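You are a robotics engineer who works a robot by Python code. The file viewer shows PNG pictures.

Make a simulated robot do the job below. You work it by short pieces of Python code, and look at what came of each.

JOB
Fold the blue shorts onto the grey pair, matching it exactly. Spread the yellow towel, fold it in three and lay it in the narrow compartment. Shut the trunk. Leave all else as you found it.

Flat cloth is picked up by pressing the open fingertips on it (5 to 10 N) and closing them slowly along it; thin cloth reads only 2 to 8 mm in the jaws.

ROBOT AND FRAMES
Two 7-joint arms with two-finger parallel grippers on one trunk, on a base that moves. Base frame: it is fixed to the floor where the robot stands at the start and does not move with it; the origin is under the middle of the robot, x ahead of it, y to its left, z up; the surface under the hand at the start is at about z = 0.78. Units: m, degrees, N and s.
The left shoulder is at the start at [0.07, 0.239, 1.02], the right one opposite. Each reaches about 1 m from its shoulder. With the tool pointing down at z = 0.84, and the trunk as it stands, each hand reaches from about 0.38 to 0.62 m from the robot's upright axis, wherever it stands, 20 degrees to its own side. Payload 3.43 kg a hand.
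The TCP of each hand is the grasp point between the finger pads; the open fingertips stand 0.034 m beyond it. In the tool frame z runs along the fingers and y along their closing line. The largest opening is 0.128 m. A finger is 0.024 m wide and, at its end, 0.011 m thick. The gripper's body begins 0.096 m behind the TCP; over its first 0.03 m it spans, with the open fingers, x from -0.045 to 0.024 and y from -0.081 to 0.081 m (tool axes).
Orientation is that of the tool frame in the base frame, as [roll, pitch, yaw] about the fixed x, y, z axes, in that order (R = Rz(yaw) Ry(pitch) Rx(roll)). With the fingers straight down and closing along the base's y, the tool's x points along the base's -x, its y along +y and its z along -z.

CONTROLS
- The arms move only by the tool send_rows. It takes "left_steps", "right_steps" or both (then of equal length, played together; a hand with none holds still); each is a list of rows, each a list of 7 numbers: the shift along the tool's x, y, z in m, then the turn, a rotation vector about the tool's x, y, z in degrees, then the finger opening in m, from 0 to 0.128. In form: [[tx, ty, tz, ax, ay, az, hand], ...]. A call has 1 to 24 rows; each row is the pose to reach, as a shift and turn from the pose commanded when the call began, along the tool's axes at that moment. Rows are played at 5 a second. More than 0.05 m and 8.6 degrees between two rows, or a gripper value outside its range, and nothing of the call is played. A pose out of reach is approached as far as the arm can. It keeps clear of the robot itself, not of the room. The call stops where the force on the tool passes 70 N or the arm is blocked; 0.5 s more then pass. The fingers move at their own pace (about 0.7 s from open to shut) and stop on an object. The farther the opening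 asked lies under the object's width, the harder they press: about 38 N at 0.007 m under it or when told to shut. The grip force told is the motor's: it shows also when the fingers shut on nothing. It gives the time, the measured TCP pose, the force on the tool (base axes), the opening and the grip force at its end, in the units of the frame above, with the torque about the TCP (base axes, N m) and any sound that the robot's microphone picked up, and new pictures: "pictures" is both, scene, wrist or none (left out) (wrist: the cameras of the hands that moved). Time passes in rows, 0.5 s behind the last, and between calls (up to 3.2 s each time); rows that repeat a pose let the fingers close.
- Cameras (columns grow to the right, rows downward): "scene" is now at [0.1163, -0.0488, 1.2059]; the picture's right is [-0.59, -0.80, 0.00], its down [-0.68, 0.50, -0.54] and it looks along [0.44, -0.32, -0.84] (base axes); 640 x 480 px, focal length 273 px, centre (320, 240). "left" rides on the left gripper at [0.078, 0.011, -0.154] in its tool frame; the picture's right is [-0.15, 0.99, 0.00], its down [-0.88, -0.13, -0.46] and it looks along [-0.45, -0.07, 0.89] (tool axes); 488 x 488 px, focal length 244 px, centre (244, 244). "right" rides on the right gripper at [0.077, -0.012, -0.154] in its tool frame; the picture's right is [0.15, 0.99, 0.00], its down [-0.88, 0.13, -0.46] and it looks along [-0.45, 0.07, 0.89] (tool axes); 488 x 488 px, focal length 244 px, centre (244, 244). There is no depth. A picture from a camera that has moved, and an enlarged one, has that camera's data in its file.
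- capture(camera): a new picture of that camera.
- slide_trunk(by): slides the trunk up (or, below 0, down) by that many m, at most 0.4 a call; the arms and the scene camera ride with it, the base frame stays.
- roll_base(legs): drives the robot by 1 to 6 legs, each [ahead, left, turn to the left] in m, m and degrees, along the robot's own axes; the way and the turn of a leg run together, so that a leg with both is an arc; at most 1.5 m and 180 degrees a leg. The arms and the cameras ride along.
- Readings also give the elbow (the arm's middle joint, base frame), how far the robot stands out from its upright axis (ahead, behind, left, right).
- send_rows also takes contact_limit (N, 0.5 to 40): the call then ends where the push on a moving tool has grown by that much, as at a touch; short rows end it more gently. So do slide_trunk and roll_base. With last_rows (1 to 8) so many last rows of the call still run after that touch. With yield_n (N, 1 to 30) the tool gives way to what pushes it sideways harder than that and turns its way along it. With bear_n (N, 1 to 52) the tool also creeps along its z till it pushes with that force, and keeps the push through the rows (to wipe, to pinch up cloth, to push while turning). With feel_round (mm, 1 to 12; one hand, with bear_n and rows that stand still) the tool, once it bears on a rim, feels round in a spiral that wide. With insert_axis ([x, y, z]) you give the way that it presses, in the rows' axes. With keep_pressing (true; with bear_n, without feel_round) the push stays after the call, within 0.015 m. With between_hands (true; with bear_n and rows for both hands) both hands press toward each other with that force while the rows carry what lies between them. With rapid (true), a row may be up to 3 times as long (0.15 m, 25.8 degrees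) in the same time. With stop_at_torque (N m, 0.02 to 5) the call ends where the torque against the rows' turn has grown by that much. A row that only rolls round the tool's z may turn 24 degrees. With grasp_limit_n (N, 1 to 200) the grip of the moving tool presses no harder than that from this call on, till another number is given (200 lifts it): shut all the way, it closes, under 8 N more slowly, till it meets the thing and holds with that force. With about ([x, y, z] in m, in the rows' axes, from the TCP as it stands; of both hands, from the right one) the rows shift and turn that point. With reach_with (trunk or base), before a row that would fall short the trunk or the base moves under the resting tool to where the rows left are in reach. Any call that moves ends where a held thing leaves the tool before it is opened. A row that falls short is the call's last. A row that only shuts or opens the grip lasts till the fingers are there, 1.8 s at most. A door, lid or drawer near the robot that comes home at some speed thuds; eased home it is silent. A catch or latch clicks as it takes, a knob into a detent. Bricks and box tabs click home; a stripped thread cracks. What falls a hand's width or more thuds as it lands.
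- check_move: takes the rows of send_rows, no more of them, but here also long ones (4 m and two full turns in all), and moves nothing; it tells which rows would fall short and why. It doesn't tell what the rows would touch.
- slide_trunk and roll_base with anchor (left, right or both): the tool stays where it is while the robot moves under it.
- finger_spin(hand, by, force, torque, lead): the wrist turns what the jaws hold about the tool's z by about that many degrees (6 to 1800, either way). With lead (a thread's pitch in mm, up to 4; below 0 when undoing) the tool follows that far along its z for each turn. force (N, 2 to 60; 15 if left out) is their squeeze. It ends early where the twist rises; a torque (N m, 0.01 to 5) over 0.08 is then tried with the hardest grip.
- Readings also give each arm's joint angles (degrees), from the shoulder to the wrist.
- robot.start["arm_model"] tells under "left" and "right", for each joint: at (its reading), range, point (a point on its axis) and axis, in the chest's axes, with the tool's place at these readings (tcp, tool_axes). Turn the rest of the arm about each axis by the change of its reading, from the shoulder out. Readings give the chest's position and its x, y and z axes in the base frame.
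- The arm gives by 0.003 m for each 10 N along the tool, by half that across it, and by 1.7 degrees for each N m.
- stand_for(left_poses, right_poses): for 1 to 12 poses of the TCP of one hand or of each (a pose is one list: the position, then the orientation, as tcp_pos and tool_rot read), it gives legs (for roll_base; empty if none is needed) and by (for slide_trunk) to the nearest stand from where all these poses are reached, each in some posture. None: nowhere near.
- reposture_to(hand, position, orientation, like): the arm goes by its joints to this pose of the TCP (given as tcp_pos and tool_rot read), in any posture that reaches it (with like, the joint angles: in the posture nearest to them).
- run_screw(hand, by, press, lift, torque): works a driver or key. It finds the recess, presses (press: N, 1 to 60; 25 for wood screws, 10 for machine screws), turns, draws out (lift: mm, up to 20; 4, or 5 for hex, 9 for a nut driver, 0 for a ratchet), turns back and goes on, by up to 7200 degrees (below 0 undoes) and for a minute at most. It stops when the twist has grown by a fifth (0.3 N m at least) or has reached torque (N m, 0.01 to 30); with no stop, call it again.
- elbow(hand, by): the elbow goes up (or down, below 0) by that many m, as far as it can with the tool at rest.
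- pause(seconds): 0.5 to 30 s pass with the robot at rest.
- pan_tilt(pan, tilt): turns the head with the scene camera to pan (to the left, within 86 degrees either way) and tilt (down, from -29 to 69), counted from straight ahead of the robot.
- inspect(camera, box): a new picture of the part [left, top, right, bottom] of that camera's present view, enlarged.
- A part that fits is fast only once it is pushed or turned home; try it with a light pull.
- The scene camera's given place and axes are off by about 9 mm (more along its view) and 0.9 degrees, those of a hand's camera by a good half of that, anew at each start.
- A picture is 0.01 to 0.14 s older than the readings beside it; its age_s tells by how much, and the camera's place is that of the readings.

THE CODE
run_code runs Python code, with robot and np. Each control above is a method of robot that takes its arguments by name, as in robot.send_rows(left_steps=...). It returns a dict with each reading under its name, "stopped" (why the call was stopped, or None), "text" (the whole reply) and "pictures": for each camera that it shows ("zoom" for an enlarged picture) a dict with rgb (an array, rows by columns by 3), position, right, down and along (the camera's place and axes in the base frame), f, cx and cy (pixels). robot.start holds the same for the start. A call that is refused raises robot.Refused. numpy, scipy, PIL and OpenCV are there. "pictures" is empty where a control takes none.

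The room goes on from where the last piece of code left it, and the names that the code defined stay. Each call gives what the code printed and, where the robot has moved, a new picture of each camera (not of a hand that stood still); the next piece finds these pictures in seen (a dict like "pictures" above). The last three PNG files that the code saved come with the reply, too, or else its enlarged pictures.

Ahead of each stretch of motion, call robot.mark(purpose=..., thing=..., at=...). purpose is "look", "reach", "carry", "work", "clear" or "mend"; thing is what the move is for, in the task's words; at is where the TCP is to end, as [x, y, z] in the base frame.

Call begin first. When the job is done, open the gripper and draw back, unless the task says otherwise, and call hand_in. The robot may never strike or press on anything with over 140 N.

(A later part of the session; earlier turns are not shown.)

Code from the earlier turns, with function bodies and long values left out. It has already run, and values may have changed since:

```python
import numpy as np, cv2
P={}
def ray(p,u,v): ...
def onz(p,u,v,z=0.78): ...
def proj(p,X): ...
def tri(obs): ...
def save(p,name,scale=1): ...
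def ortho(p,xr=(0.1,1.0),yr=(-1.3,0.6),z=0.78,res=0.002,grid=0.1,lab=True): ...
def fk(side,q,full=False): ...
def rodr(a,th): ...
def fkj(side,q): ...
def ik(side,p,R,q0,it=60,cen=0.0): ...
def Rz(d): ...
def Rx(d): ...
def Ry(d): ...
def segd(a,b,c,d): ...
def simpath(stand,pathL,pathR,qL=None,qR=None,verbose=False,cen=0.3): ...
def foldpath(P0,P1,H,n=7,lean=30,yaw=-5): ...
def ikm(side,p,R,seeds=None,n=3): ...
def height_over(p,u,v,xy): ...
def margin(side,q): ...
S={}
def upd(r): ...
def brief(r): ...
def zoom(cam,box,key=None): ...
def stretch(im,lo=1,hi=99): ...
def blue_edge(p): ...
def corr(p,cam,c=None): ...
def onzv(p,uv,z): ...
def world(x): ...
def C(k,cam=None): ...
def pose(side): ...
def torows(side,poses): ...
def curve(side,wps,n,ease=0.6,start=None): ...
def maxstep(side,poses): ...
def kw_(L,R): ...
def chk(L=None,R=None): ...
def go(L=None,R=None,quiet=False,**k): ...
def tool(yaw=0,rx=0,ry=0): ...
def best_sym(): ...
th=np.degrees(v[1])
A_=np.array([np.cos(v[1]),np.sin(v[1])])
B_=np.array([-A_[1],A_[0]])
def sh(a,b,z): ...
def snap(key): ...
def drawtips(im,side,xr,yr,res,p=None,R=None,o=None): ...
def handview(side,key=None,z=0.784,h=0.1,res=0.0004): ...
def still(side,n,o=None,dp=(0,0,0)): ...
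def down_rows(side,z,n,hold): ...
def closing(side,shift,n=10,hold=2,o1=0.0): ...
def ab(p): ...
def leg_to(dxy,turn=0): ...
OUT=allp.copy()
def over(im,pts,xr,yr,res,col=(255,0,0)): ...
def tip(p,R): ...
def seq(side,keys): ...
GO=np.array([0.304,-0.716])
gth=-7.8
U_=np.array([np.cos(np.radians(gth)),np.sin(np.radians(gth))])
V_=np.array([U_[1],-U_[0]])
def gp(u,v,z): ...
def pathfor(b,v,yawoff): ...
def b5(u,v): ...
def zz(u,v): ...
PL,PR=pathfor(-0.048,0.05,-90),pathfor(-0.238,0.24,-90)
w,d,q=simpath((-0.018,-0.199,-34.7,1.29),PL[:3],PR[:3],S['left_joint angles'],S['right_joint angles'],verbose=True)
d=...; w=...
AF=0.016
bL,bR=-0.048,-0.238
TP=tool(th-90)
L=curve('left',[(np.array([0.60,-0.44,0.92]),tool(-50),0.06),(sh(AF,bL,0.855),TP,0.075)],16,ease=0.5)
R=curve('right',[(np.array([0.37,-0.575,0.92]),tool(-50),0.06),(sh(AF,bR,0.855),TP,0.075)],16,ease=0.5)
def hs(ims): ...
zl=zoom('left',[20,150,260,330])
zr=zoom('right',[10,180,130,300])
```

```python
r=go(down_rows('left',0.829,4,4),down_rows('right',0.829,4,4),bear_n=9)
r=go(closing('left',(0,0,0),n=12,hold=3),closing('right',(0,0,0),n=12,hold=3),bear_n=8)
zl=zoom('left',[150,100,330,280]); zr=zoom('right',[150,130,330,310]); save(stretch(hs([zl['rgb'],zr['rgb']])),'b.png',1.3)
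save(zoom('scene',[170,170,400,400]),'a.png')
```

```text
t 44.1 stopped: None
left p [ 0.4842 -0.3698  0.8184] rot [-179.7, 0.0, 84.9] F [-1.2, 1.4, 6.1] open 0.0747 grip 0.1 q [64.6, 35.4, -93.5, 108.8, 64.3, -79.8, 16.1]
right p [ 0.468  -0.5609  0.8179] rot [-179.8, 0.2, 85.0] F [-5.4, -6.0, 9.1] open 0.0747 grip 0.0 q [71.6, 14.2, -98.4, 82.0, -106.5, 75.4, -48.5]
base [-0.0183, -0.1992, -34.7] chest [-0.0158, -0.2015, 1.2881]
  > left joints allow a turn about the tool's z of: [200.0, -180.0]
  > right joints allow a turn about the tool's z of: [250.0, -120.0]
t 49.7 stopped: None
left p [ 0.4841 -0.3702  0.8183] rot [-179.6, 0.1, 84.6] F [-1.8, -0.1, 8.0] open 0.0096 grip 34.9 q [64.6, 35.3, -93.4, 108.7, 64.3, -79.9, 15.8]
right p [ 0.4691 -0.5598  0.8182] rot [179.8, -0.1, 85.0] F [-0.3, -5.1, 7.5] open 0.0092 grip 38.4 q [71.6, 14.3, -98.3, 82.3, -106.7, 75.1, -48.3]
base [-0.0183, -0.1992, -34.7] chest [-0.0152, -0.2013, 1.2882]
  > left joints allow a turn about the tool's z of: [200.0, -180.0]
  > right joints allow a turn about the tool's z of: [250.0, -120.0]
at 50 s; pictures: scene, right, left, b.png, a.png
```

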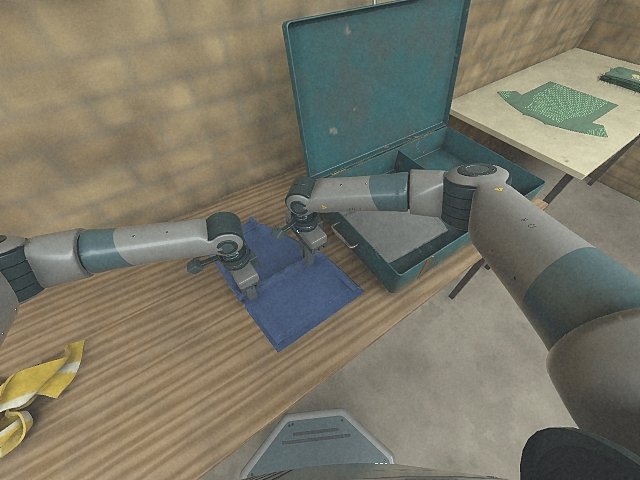

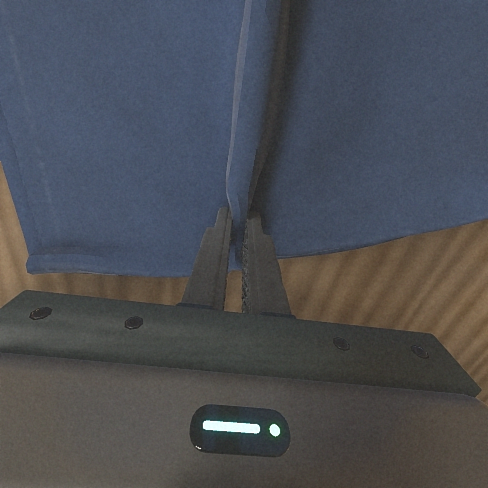

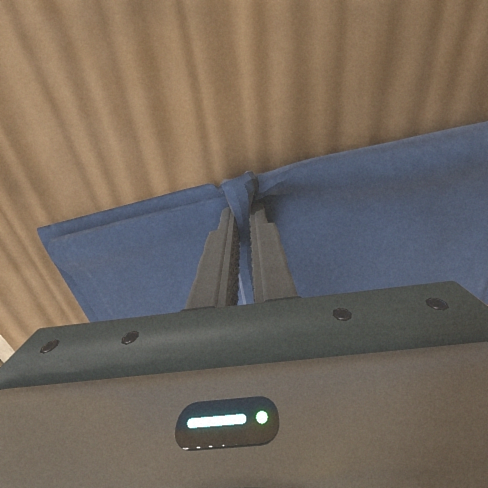

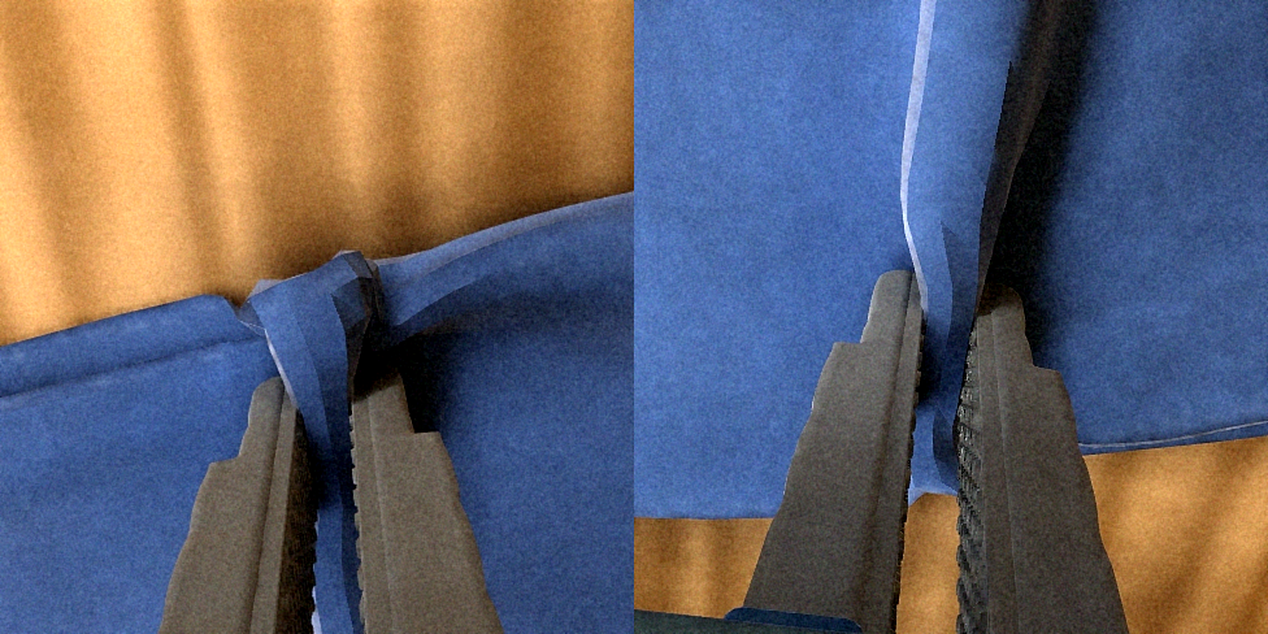

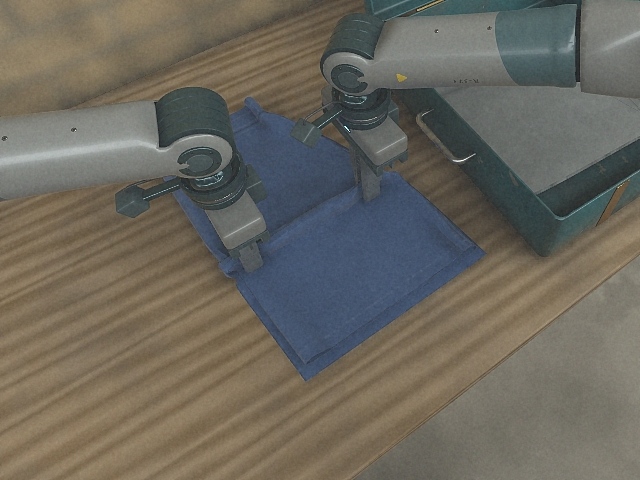

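```python
snap('10'); xr,yr=(0.2,0.85),(-0.72,-0.22)
zs=zoom('scene',[200,190,390,380],'sz10')
save(hs([over(ortho(C(k),xr,yr,z=0.785,res=0.001,grid=0.05),OUT[::3],xr,yr,0.001) for k in('sz10','l10','r10')]),'a.png')
```

```text
at 50 s; pictures: a.png
```

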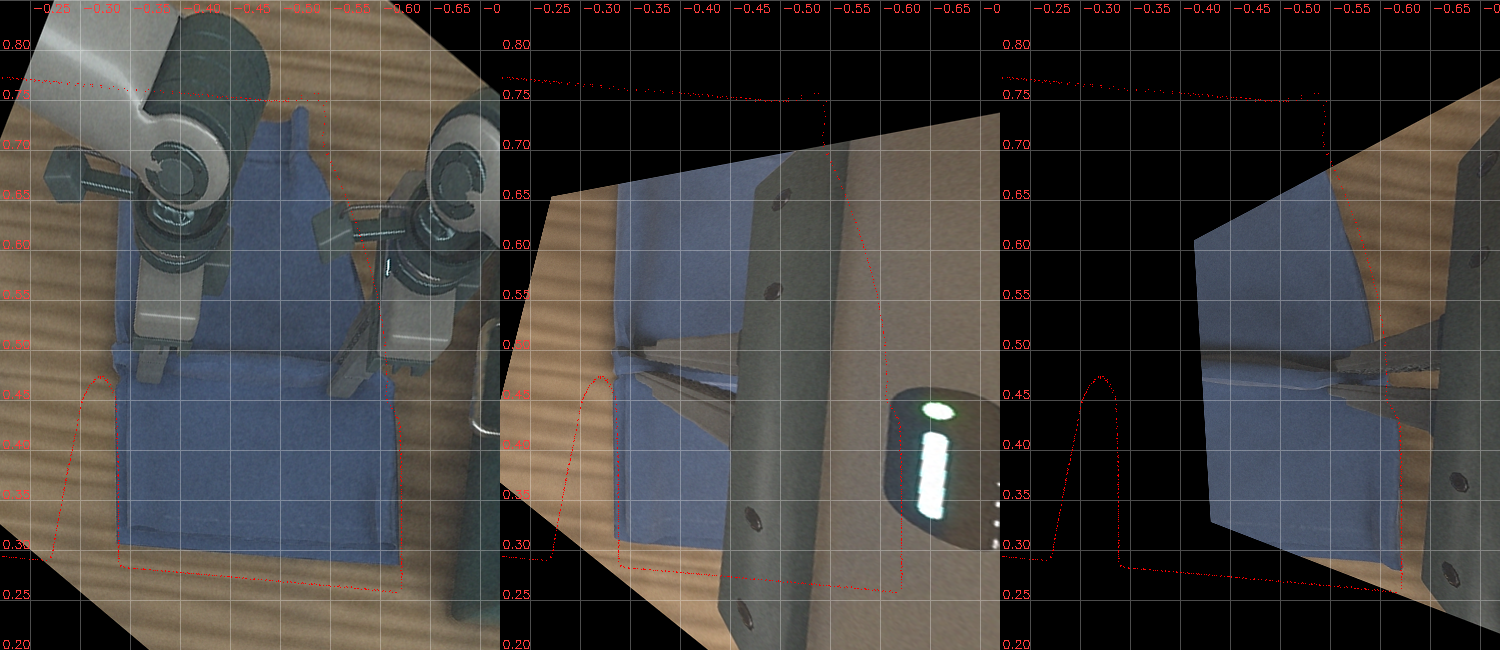

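```python
pL,RL=pose('left'); pR,RR=pose('right'); print(ab(pL),ab(pR))
vL,vR=0.045,0.045+np.linalg.norm(pL-pR)
robot.mark(purpose='carry',thing='blue shorts',at=list(gp(0.025,vL,0.845)))
up=np.array([0,0,1.])
L=curve('left',[(pL+up*0.2,TP,0),(np.r_[pL[:2]+0.03*A_,1.205],TP,0)],20,ease=0.85)
R=curve('right',[(pR+up*0.2,TP,0),(np.r_[pR[:2]+0.03*A_,1.205],TP,0)],20,ease=0.85)
t=robot.check_move(**kw_(L,R))['text']; print(t)
if 'every row' in t:
    r=go(L,R)
```

```text
[ 0.0155 -0.0472] [ 0.0175 -0.2374]
every row is in reach
t 54.8 stopped: None
left p [ 0.5132 -0.372   1.2011] rot [180.0, 0.0, 84.8] F [-0.6, -0.2, -1.1] open 0.0092 grip 32.5 q [102.9, 37.5, -82.7, 111.9, 105.0, -100.0, 16.0]
right p [ 0.4998 -0.5626  1.2005] rot [-179.7, 0.2, 84.5] F [-2.5, -3.7, -2.3] open 0.0089 grip 37.6 q [100.6, 12.6, -82.6, 81.7, -81.2, 101.2, -48.7]
base [-0.0183, -0.1992, -34.7] chest [-0.013, -0.2023, 1.2884]
  > left joints allow a turn about the tool's z of: [190.0, -160.0]
  > right joints allow a turn about the tool's z of: [250.0, -120.0]
at 55 s; pictures: scene, right, left
```

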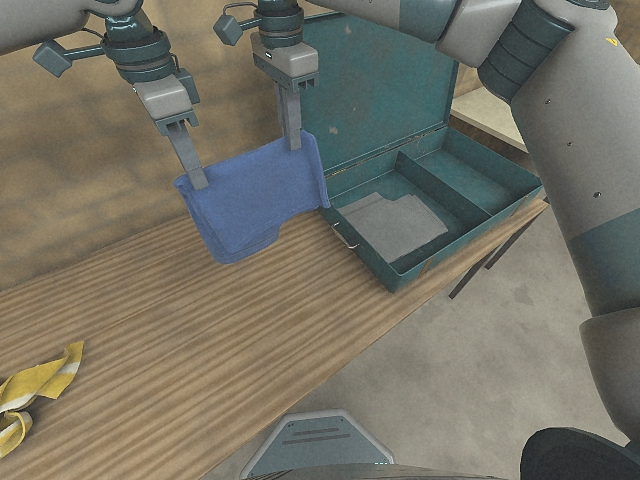

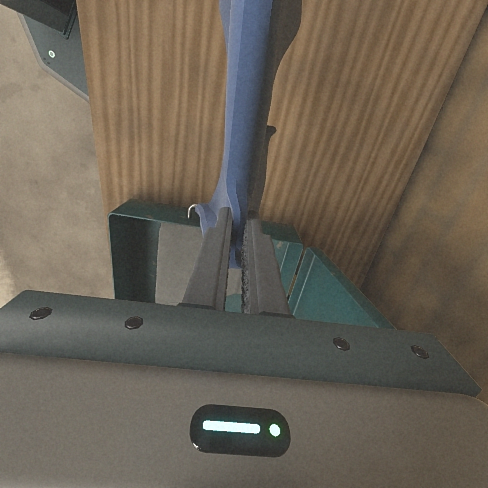

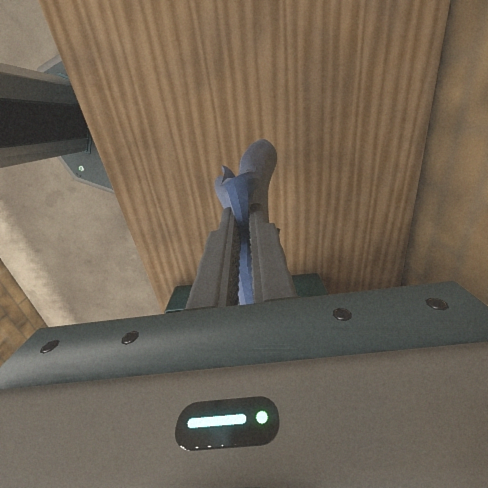

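```python
snap('11')
zs=zoom('scene',[150,110,370,275],'sz11'); save(stretch(zs['rgb']),'a.png',1.6)
zl=zoom('left',[180,120,310,250],'lz11'); zr=zoom('right',[130,20,370,260],'rz11'); save(stretch(hs([zl['rgb'],zr['rgb']])),'b.png',1.4)
# front view on the hanging plane
def planeview(p,o,e1,e2,r1,r2,res=0.001):
    s=np.arange(r1[0],r1[1],res); t=np.arange(r2[1],r2[0],-res); Sg,Tg=np.meshgrid(s,t)
    pts=np.array(o)+Sg[...,None]*np.array(e1)+Tg[...,None]*np.array(e2)
    uv=proj(p,pts.reshape(-1,3)).reshape(Sg.shape+(2,)).astype(np.float32)
    im=cv2.remap(np.ascontiguousarray(p['rgb']),uv[...,0]-0.5,uv[...,1]-0.5,cv2.INTER_CUBIC)
    for a in np.arange(np.ceil(r1[0]/.05)*.05,r1[1],.05):
        c=int((a-r1[0])/res); im[::4,c]=255; cv2.putText(im,'%.2f'%a,(c+2,12),0,0.4,(255,60,60),1)
    for a in np.arange(np.ceil(r2[0]/.05)*.05,r2[1],.05):
        c=min(int((r2[1]-a)/res),im.shape[0]-1); im[c,::4]=255; cv2.putText(im,'%.2f'%a,(2,c-2),0,0.4,(255,60,60),1)
    return im
save(planeview(C('sz11'),sh(0.046,0,0),np.r_[-B_,0],[0,0,1],(-0.08,0.38),(0.86,1.24),0.0007),'c.png')
```

```text
at 56 s; pictures: a.png, b.png, c.png
```

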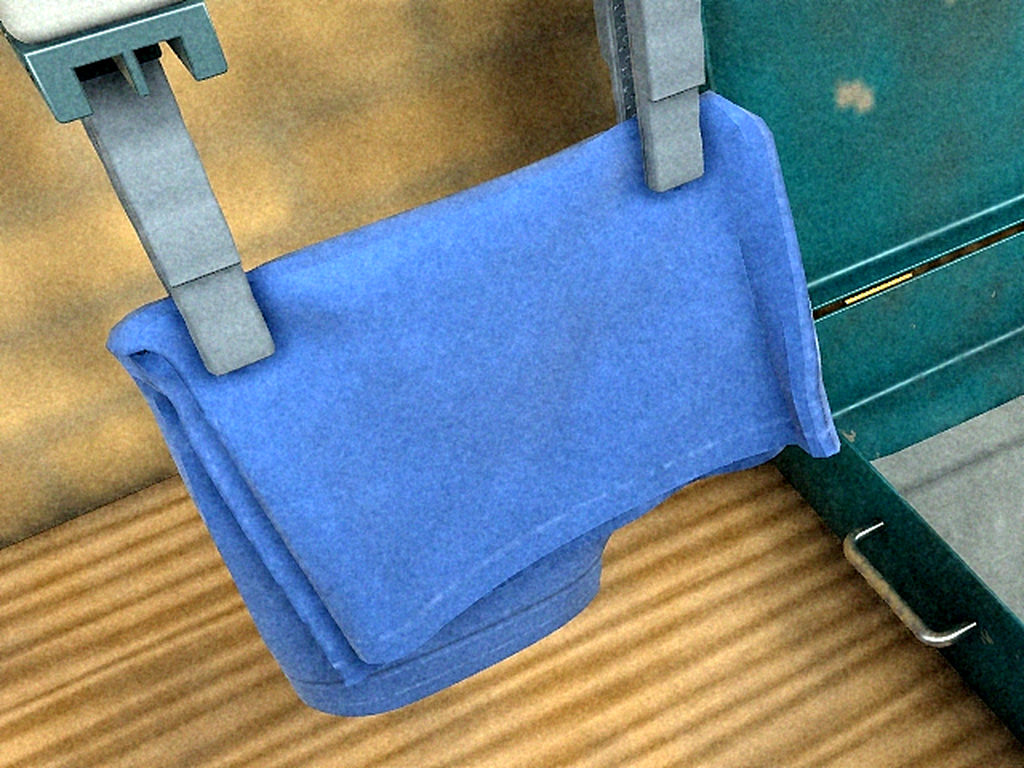

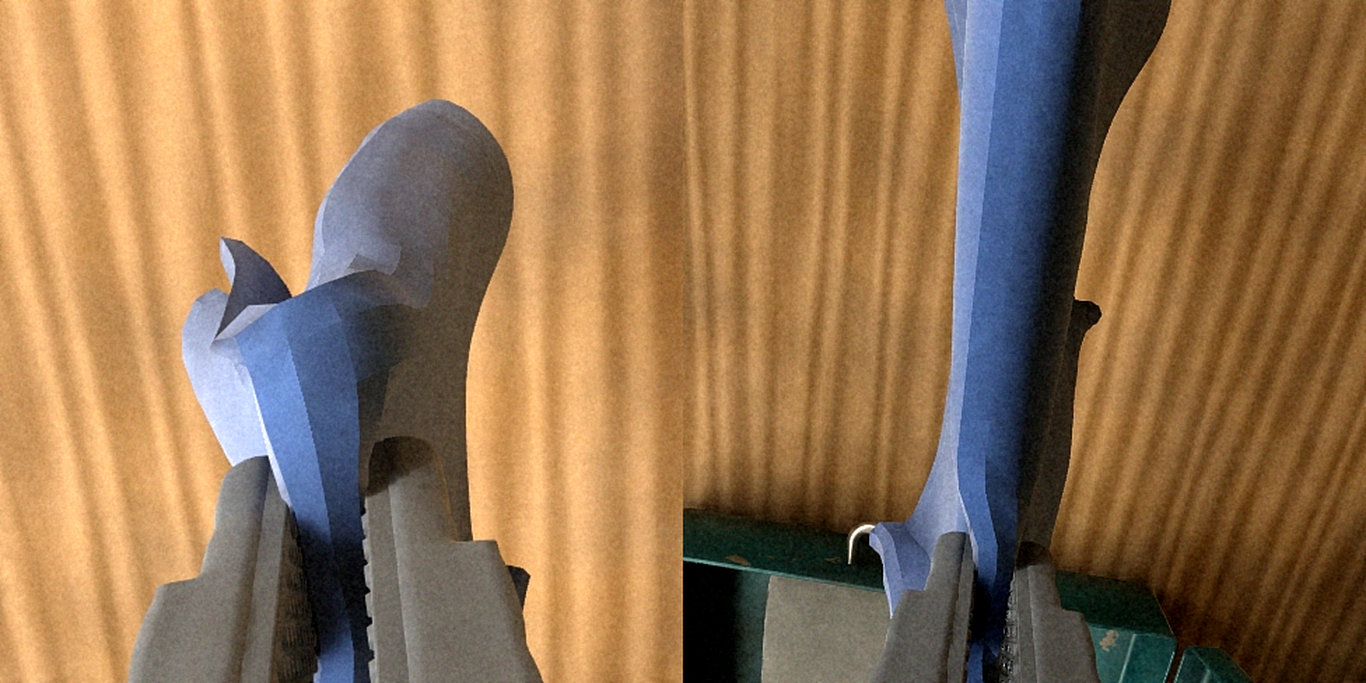

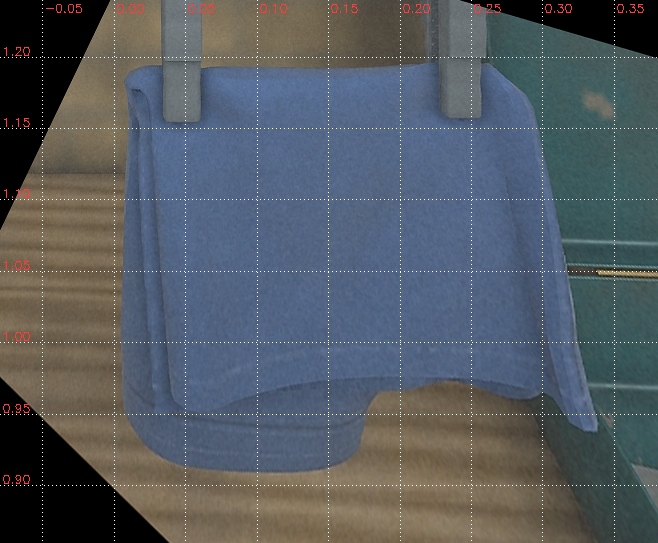

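```python
r=robot.roll_base(legs=[leg_to(np.array([-0.025,-0.385]))]); brief(r); snap('12')
def uv(p): return np.array([(np.array(p)[:2]-GO)@U_,(np.array(p)[:2]-GO)@V_])
print(uv(pose('left')[0]),uv(pose('right')[0]))
def tview(p,z,ur=(-0.12,0.42),vr=(-0.1,0.42),res=0.001):
    return planeview(p,np.r_[GO,z],np.r_[V_,0],np.r_[U_,0],vr,ur,res)
save(hs([tview(C(k),0.795) for k in('s12','l12','r12')]),'a.png')
```

```text
t 59.7 stopped: None
left p [ 0.4882 -0.7559  1.2012] rot [179.9, 0.0, 84.6] F [-0.7, -0.2, -0.7] open 0.0092 grip 32.8 q [102.9, 37.5, -82.7, 111.9, 105.0, -100.0, 16.0]
right p [ 0.4738 -0.9462  1.2005] rot [-179.7, 0.2, 84.3] F [-2.7, -3.7, -3.1] open 0.0089 grip 38.3 q [100.6, 12.6, -82.6, 81.9, -81.2, 101.2, -48.7]
base [-0.0436, -0.5809, -35.0] chest [-0.0372, -0.5843, 1.2884]
[0.1879 0.0145] [0.1995 0.205 ]
at 60 s; pictures: scene, right, left, a.png
```

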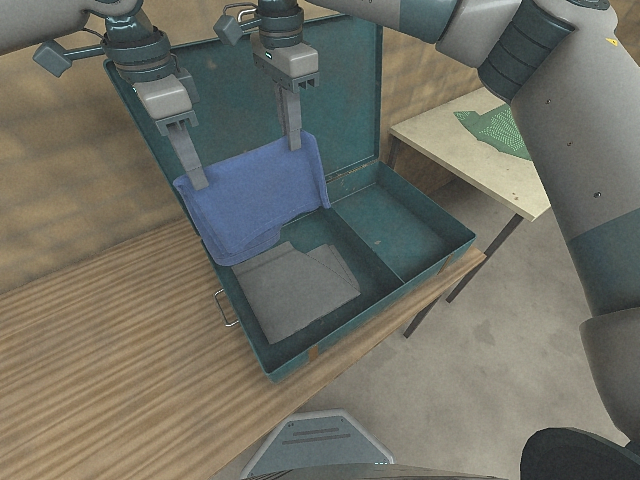

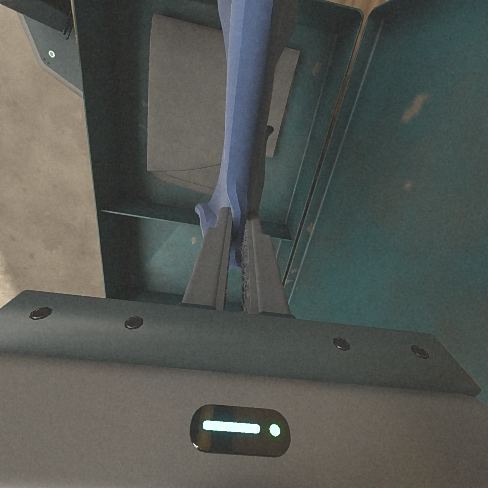

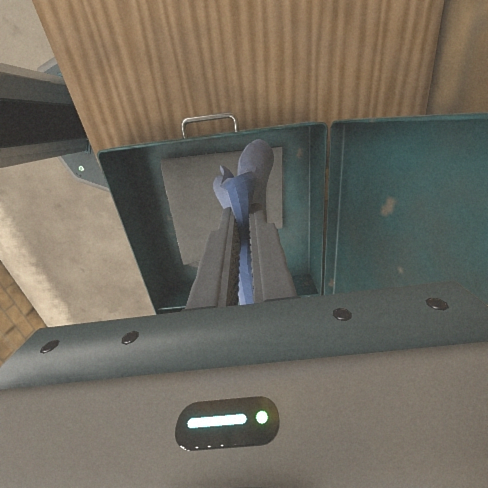

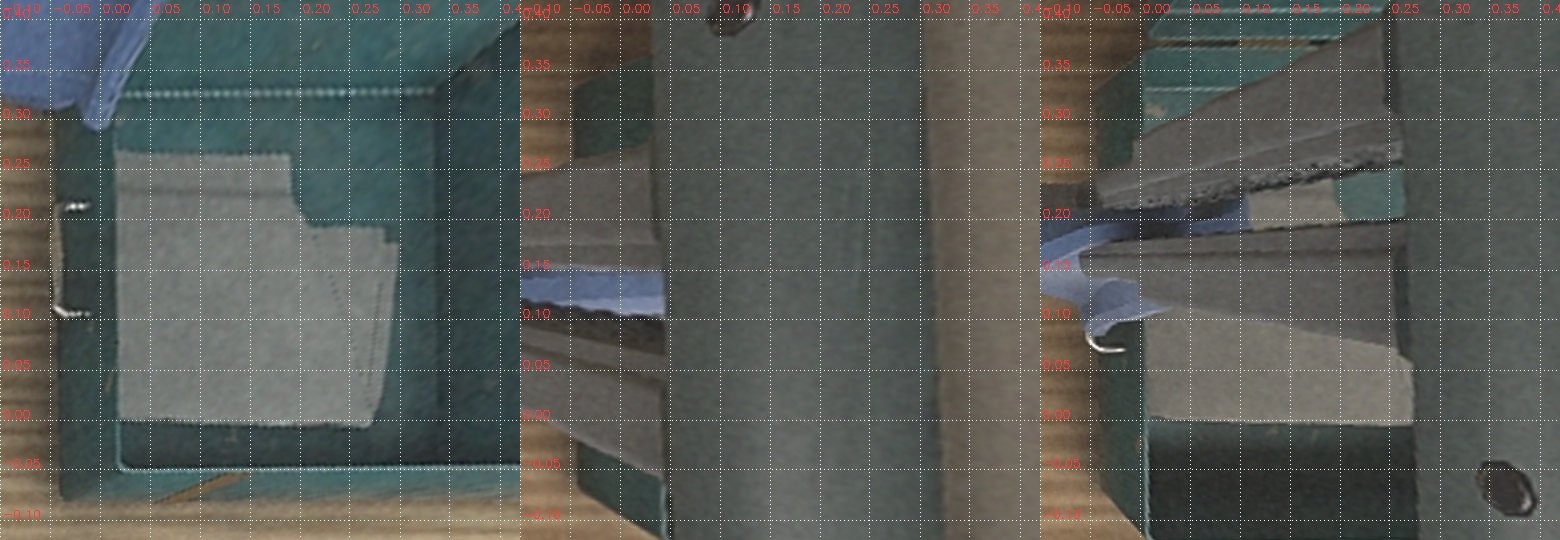

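```python
snap('12')
zoom('scene',[200,210,400,360],'sz12'); zoom('right',[120,0,350,230],'rz12'); zoom('left',[140,110,320,290],'lz12')
save(hs([tview(C(k),0.795) for k in('sz12','lz12','rz12')]),'a.png')
save(stretch(hs([P['sz12']['rgb'],P['rz12']['rgb']])),'b.png',1.4)
```

```text
at 61 s; pictures: a.png, b.png
```

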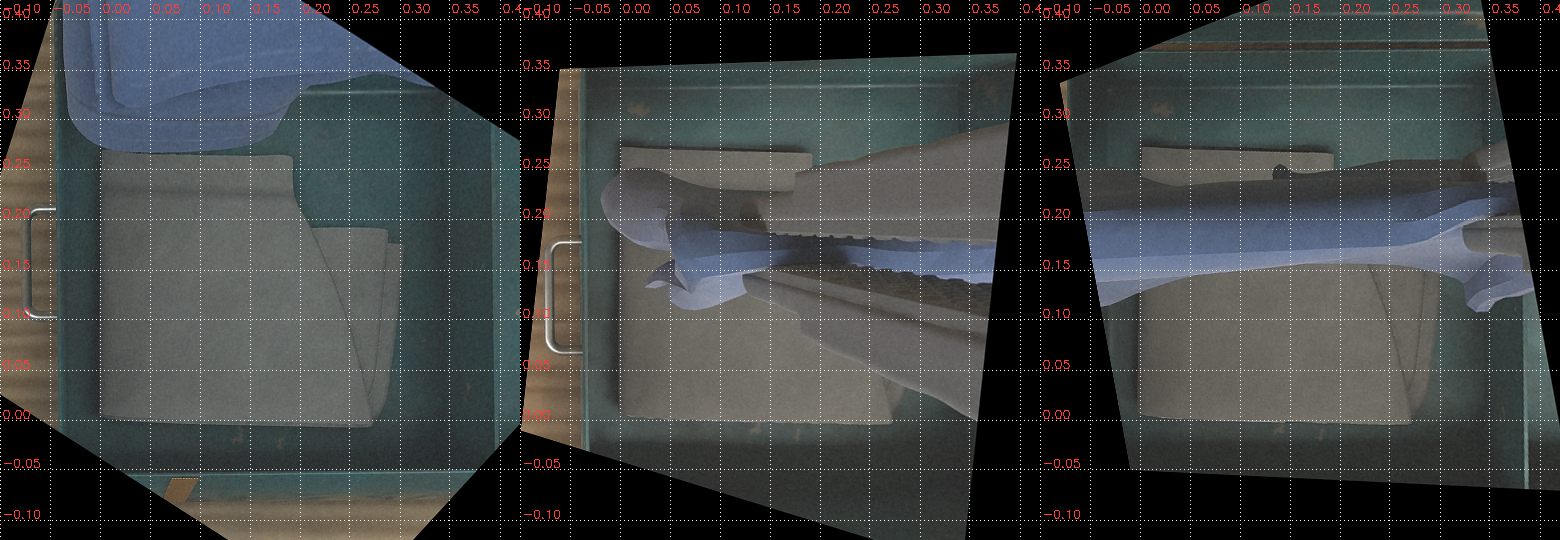

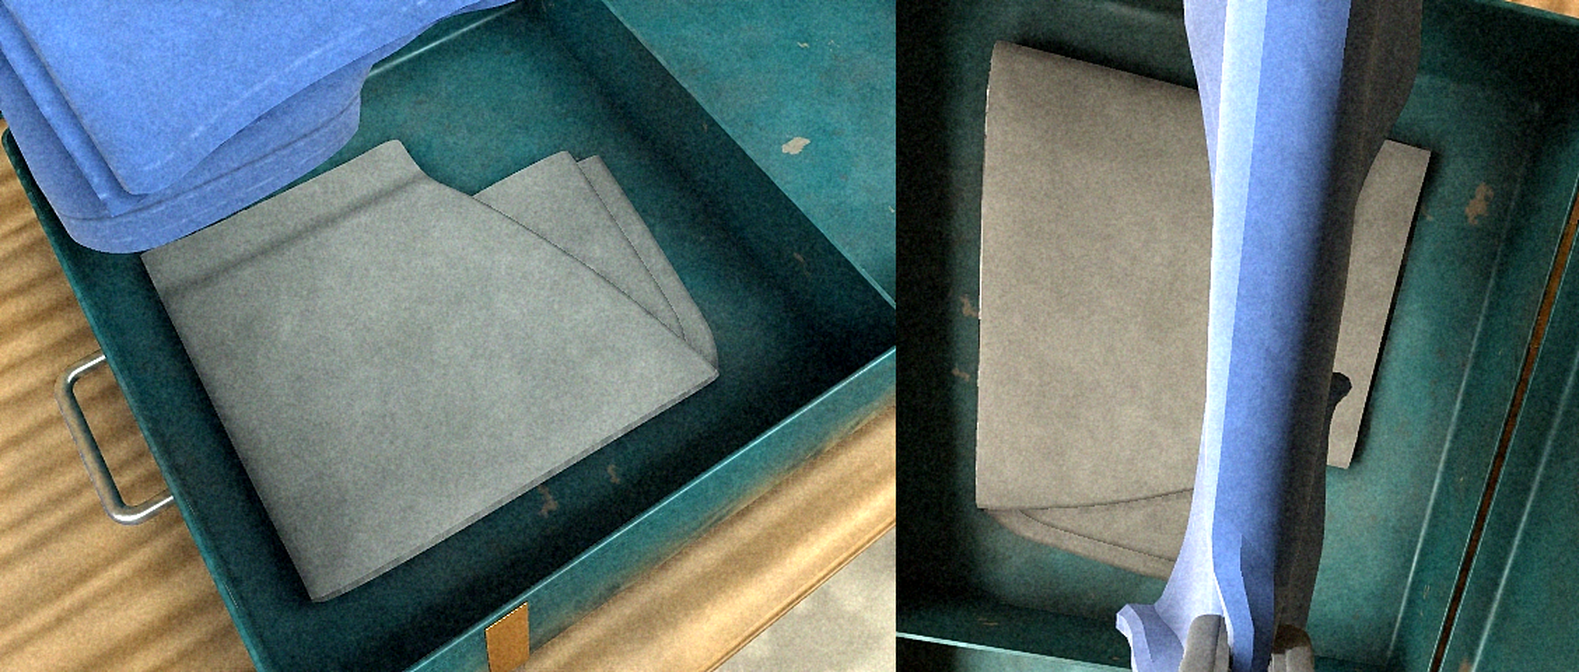

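```python
ZG=0.796; vL=0.045; vR=vL+0.191
def layp(u,v,h,lean): 
    R=Rz(gth)@Ry(-lean)@tool(-90); return (tip(gp(u,v,ZG+h),R),R,0)
way=[(0.265,0.345,0),(0.293,0.29,0),(0.295,0.255,0),(0.268,0.22,2),(0.232,0.18,5),(0.208,0.16,6),(0.165,0.125,8)]
L=curve('left',[layp(u,vL,h,l) for u,h,l in way],24,ease=0.5)
R=curve('right',[layp(u-0.002,vR,h,l) for u,h,l in way],24,ease=0.5)
t=robot.check_move(**kw_(L,R))['text']; print(t)
if 'every row' in t:
    r=go(L,R)
    save(stretch(zoom('scene',[180,130,400,370])['rgb']),'a.png',1.5)
```

```text
every row is in reach
t 67.3 stopped: None
left p [ 0.4572 -0.7833  0.9542] rot [172.2, 0.1, 82.0] F [-1.0, -0.2, 0.1] open 0.0092 grip 32.9 q [81.1, 32.2, -95.8, 118.8, 70.9, -87.7, 25.1]
right p [ 0.4293 -0.9718  0.9543] rot [172.0, 0.0, 82.2] F [-2.7, -4.0, -1.5] open 0.0067 grip 37.9 q [81.2, 23.8, -93.5, 100.3, -105.7, 79.4, -39.2]
base [-0.0436, -0.5809, -35.0] chest [-0.0378, -0.585, 1.2912]
  > left joints allow a turn about the tool's z of: [200.0, -160.0]
  > right joints allow a turn about the tool's z of: [230.0, -130.0]
at 67 s; pictures: scene, right, left, a.png
```

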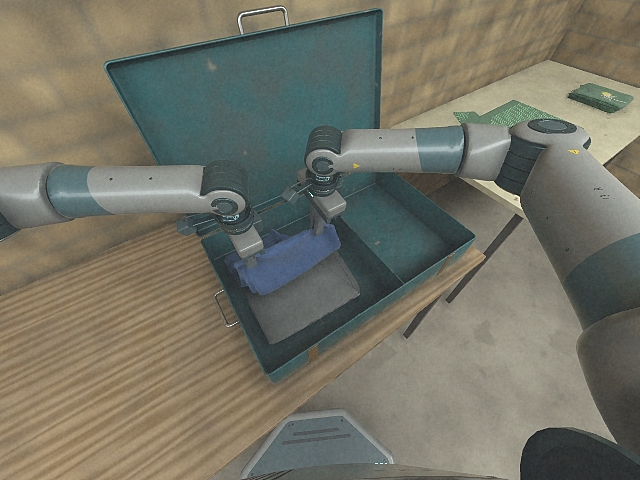

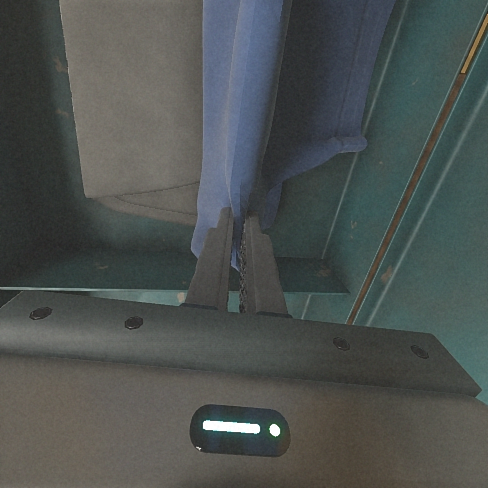

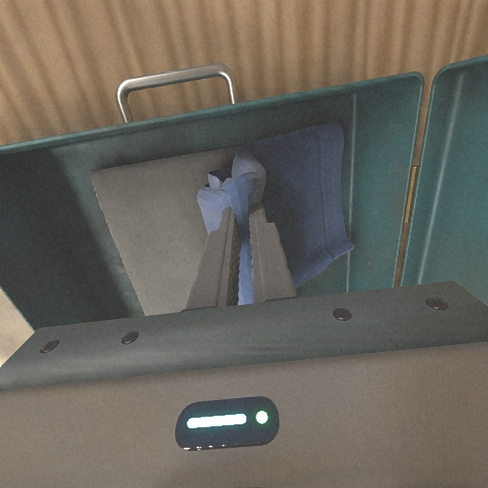

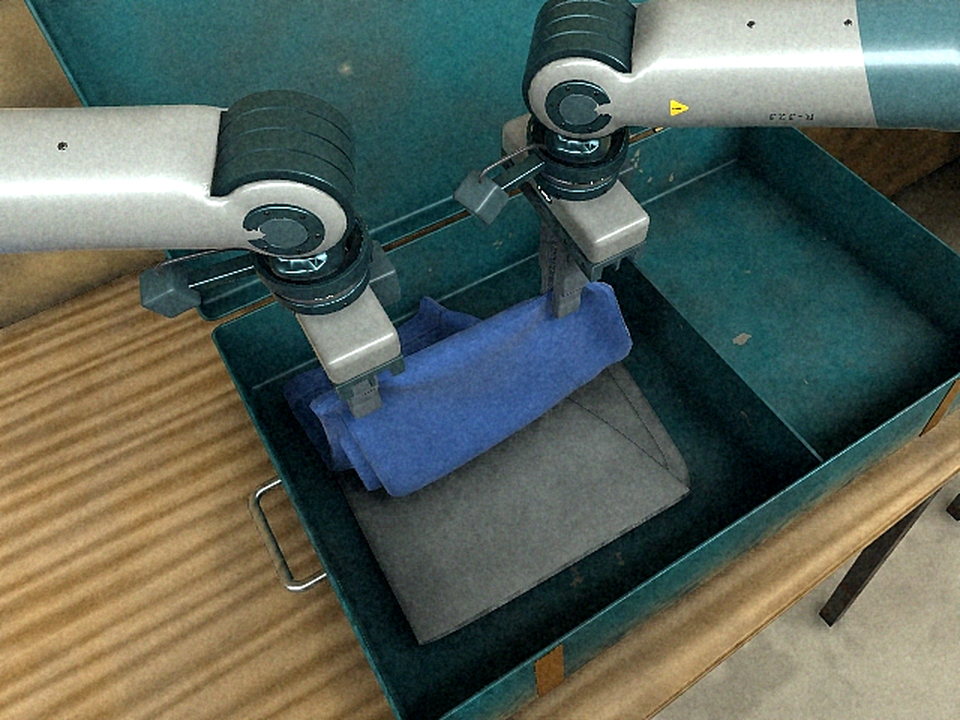

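```python
snap('13')
zoom('right',[150,100,390,340],'rz13'); zoom('left',[170,100,370,300],'lz13'); zoom('scene',[215,200,355,305],'sz13')
save(stretch(hs([P['lz13']['rgb'],P['rz13']['rgb']])),'b.png',1.5); save(stretch(P['sz13']['rgb']),'c.png',1.5)
save(hs([tview(C(k),0.80) for k in('l13','r13')]),'a.png')
```

```text
at 67 s; pictures: b.png, c.png, a.png
```

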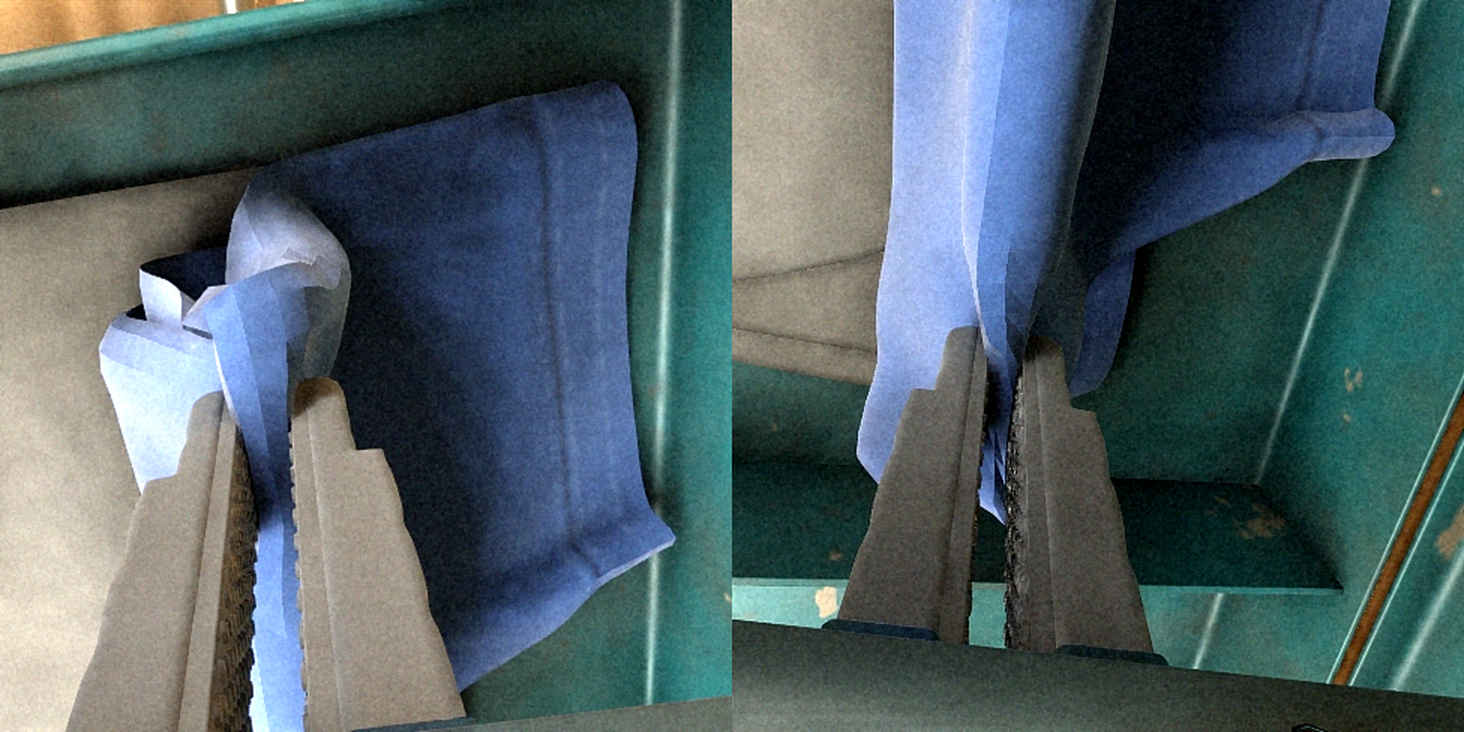

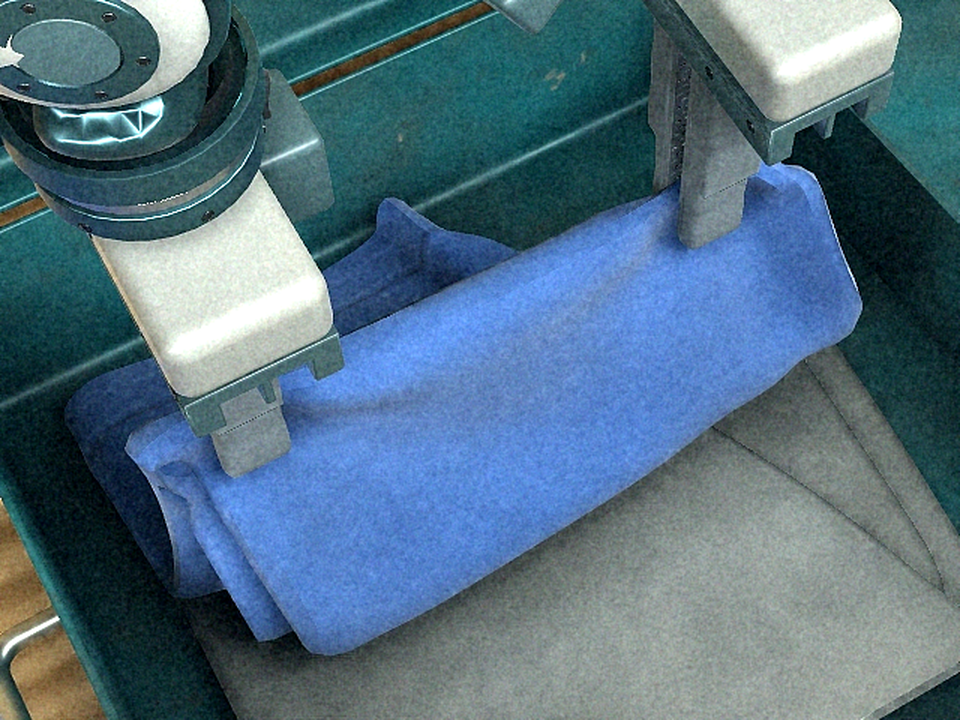

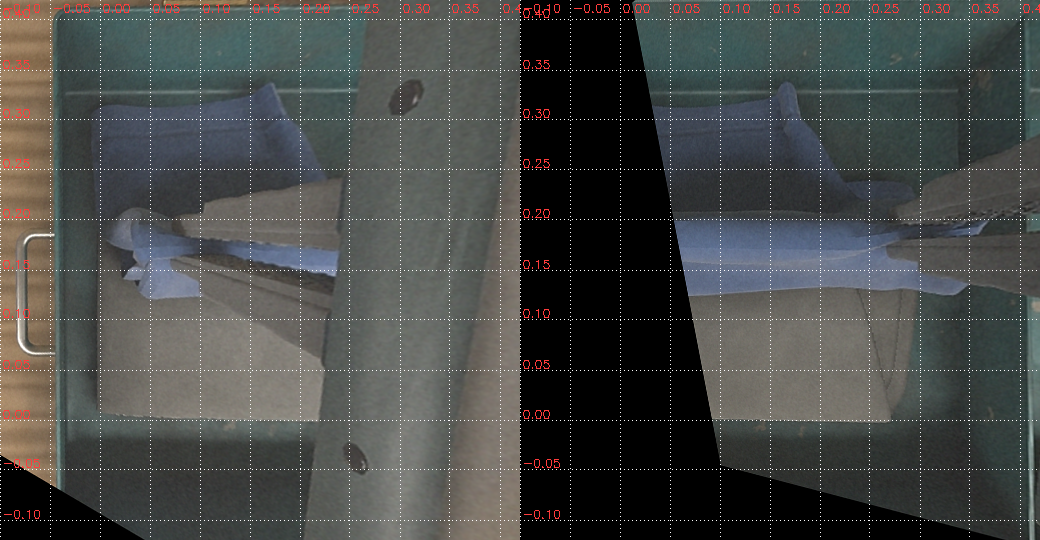

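```python
way=[(0.115,0.09,10),(0.065,0.052,12),(0.034,0.026,12),(0.022,0.016,12)]
L=curve('left',[layp(u,vL+0.002,h,l) for u,h,l in way],14,ease=0.7)
R=curve('right',[layp(u-0.004,vR+0.002,h,l) for u,h,l in way],14,ease=0.7)
t=robot.check_move(**kw_(L,R))['text']; print(t)
if 'every row' in t:
    r=go(L,R)
    zoom('scene',[200,200,400,370],'sz14'); save(stretch(P['sz14']['rgb']),'b.png',1.5)
    P['l14']=robot.capture(camera='left')['pictures']['left']; P['r14']=robot.capture(camera='right')['pictures']['right']
    GREY=np.array([(0,0.002),(0.271,-0.004),(0.29,0.05),(0.303,0.178),(0.287,0.192),(0.208,0.193),(0.192,0.225),(0.192,0.265),(0.001,0.271)])
    def gview(p,z):
        im=tview(p,z); cv2.polylines(im,[np.round(np.c_[(GREY[:,0]+0.1)/0.001,(0.42-GREY[:,1])/0.001]).astype(np.int32)],True,(255,255,0),1); return im
    save(hs([gview(C(k),0.808) for k in('sz14','l14','r14')]),'a.png')
```

```text
every row is in reach
t 70.5 stopped: None
left p [ 0.3129 -0.7652  0.8462] rot [167.8, 0.0, 82.5] F [1.0, -0.6, 3.2] open 0.0092 grip 34.1 q [67.8, 19.2, -106.3, 127.4, 50.9, -94.7, 50.3]
right p [ 0.2828 -0.9537  0.8467] rot [167.9, -0.3, 82.3] F [-0.3, -3.8, 1.3] open 0.007 grip 37.6 q [69.0, 36.7, -101.4, 123.0, -128.9, 74.5, -24.4]
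base [-0.0436, -0.5809, -35.0] chest [-0.039, -0.585, 1.2884]
  > left joints allow a turn about the tool's z of: [250.0, -140.0]
  > right joints allow a turn about the tool's z of: [240.0, -180.0]
at 71 s; pictures: scene, right, left, b.png, a.png
```

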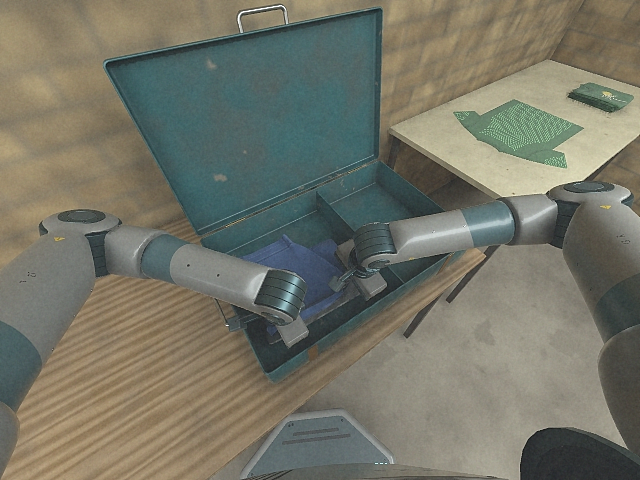

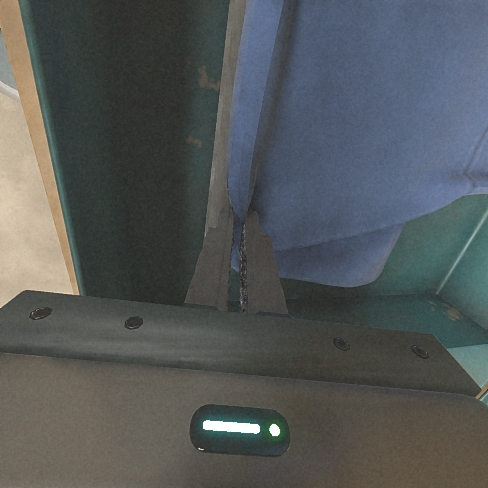

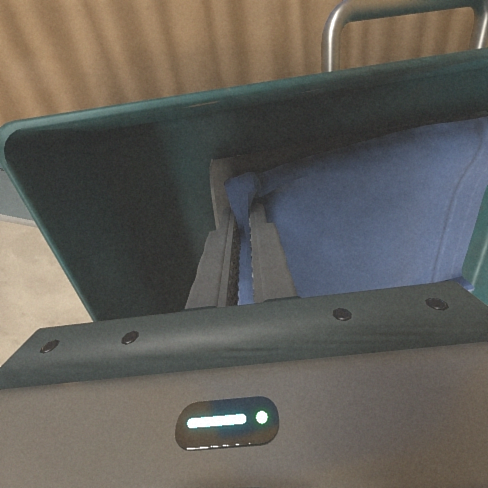

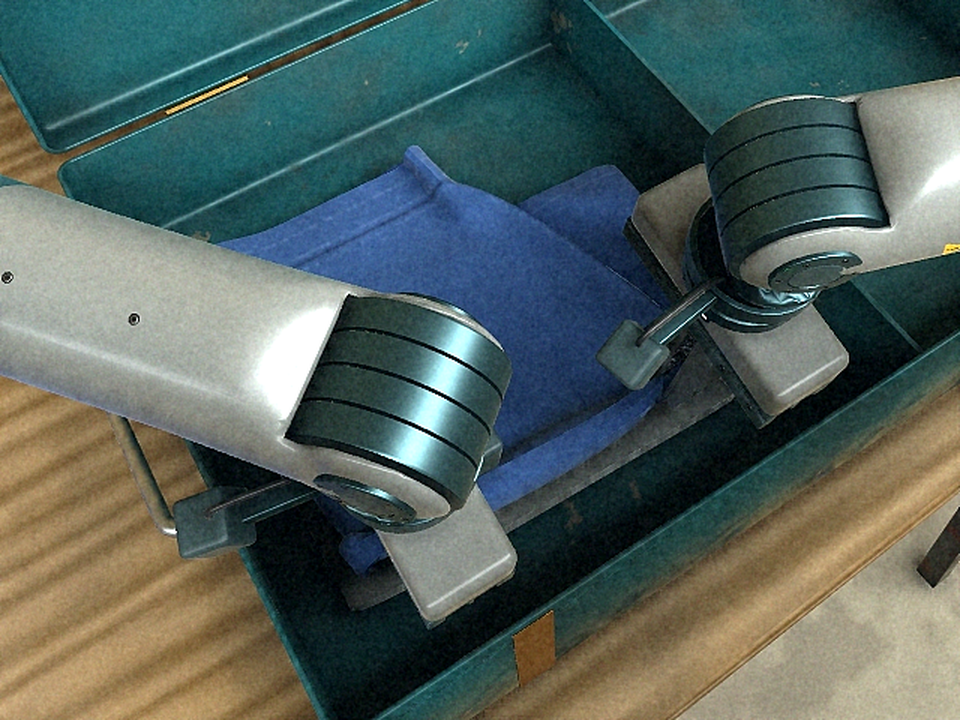

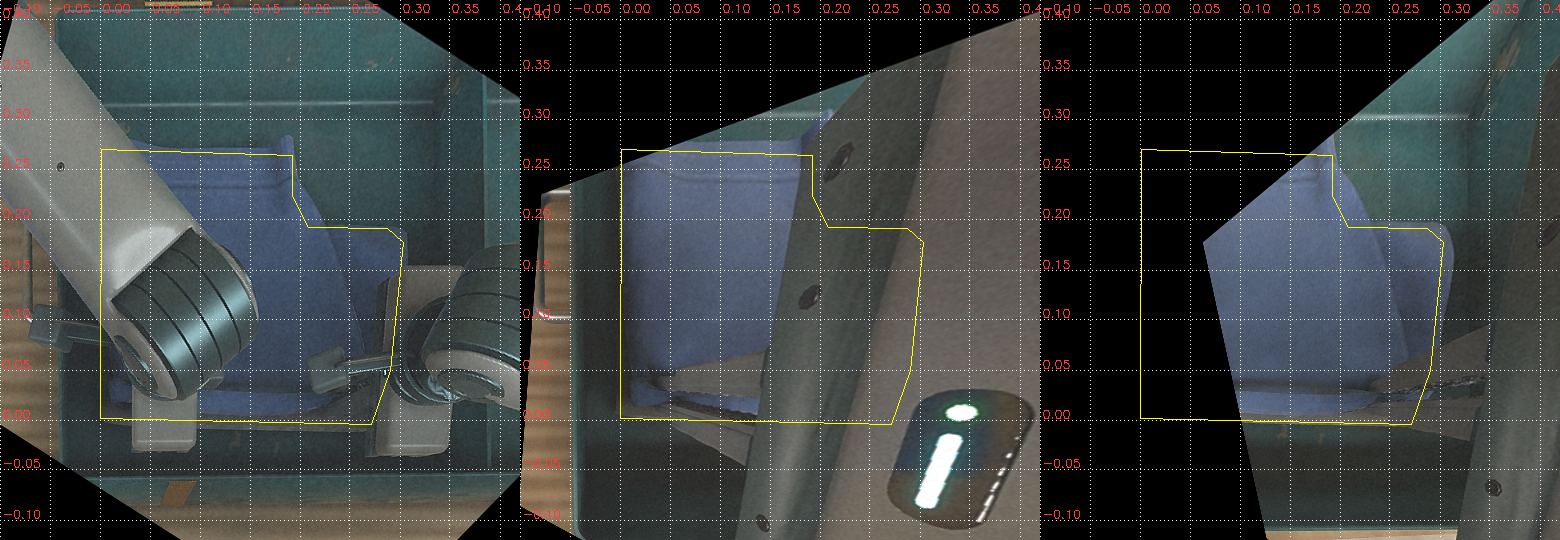

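```python
def relk(v,du):
    K=[(2,0.017,0.018,12,0),(3,0.005,0.018,6,0.035),(4,-0.015,0.026,0,0.035),(6,-0.005,0.14,0,0.035)]
    return [(n,)+layp(u+du,v,h,l)[:2]+(o,) for n,u,h,l,o in K]
robot.mark(purpose='clear',thing='blue shorts',at=list(gp(-0.005,vL,0.97)))
L=seq('left',relk(vL-0.004,0)); R=seq('right',relk(vR-0.004,-0.004))
t=robot.check_move(**kw_(L,R))['text']; print(t)
def fresh(key,cams=('scene','left','right')):
    for c in cams: P[c[0]+key]=robot.capture(camera=c)['pictures'][c]
if 'every row' in t:
    r=go(L,R); fresh('15')
    zoom('scene',[200,200,400,370],'sz15'); save(stretch(P['sz15']['rgb']),'b.png',1.5)
    save(hs([gview(C(k),0.808) for k in('sz15','l15','r15')]),'a.png')
```

```text
every row is in reach
t 74.1 stopped: None
left p [ 0.293  -0.7562  0.9689] rot [-179.9, -0.1, 81.9] F [-1.1, 1.1, 0.3] open 0.0352 grip 0.1 q [77.3, 22.7, -92.7, 134.7, 76.3, -92.9, 49.0]
right p [ 0.2629 -0.9439  0.9681] rot [-179.9, 0.1, 82.3] F [-3.1, -5.2, -1.7] open 0.0348 grip 0.0 q [81.7, 34.7, -94.6, 126.6, -101.3, 86.8, -24.8]
base [-0.0436, -0.5808, -35.0] chest [-0.0389, -0.5853, 1.2883]
  > left joints allow a turn about the tool's z of: [220.0, -130.0]
  > right joints allow a turn about the tool's z of: [200.0, -150.0]
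at 74 s; pictures: scene, right, left, b.png, a.png
```

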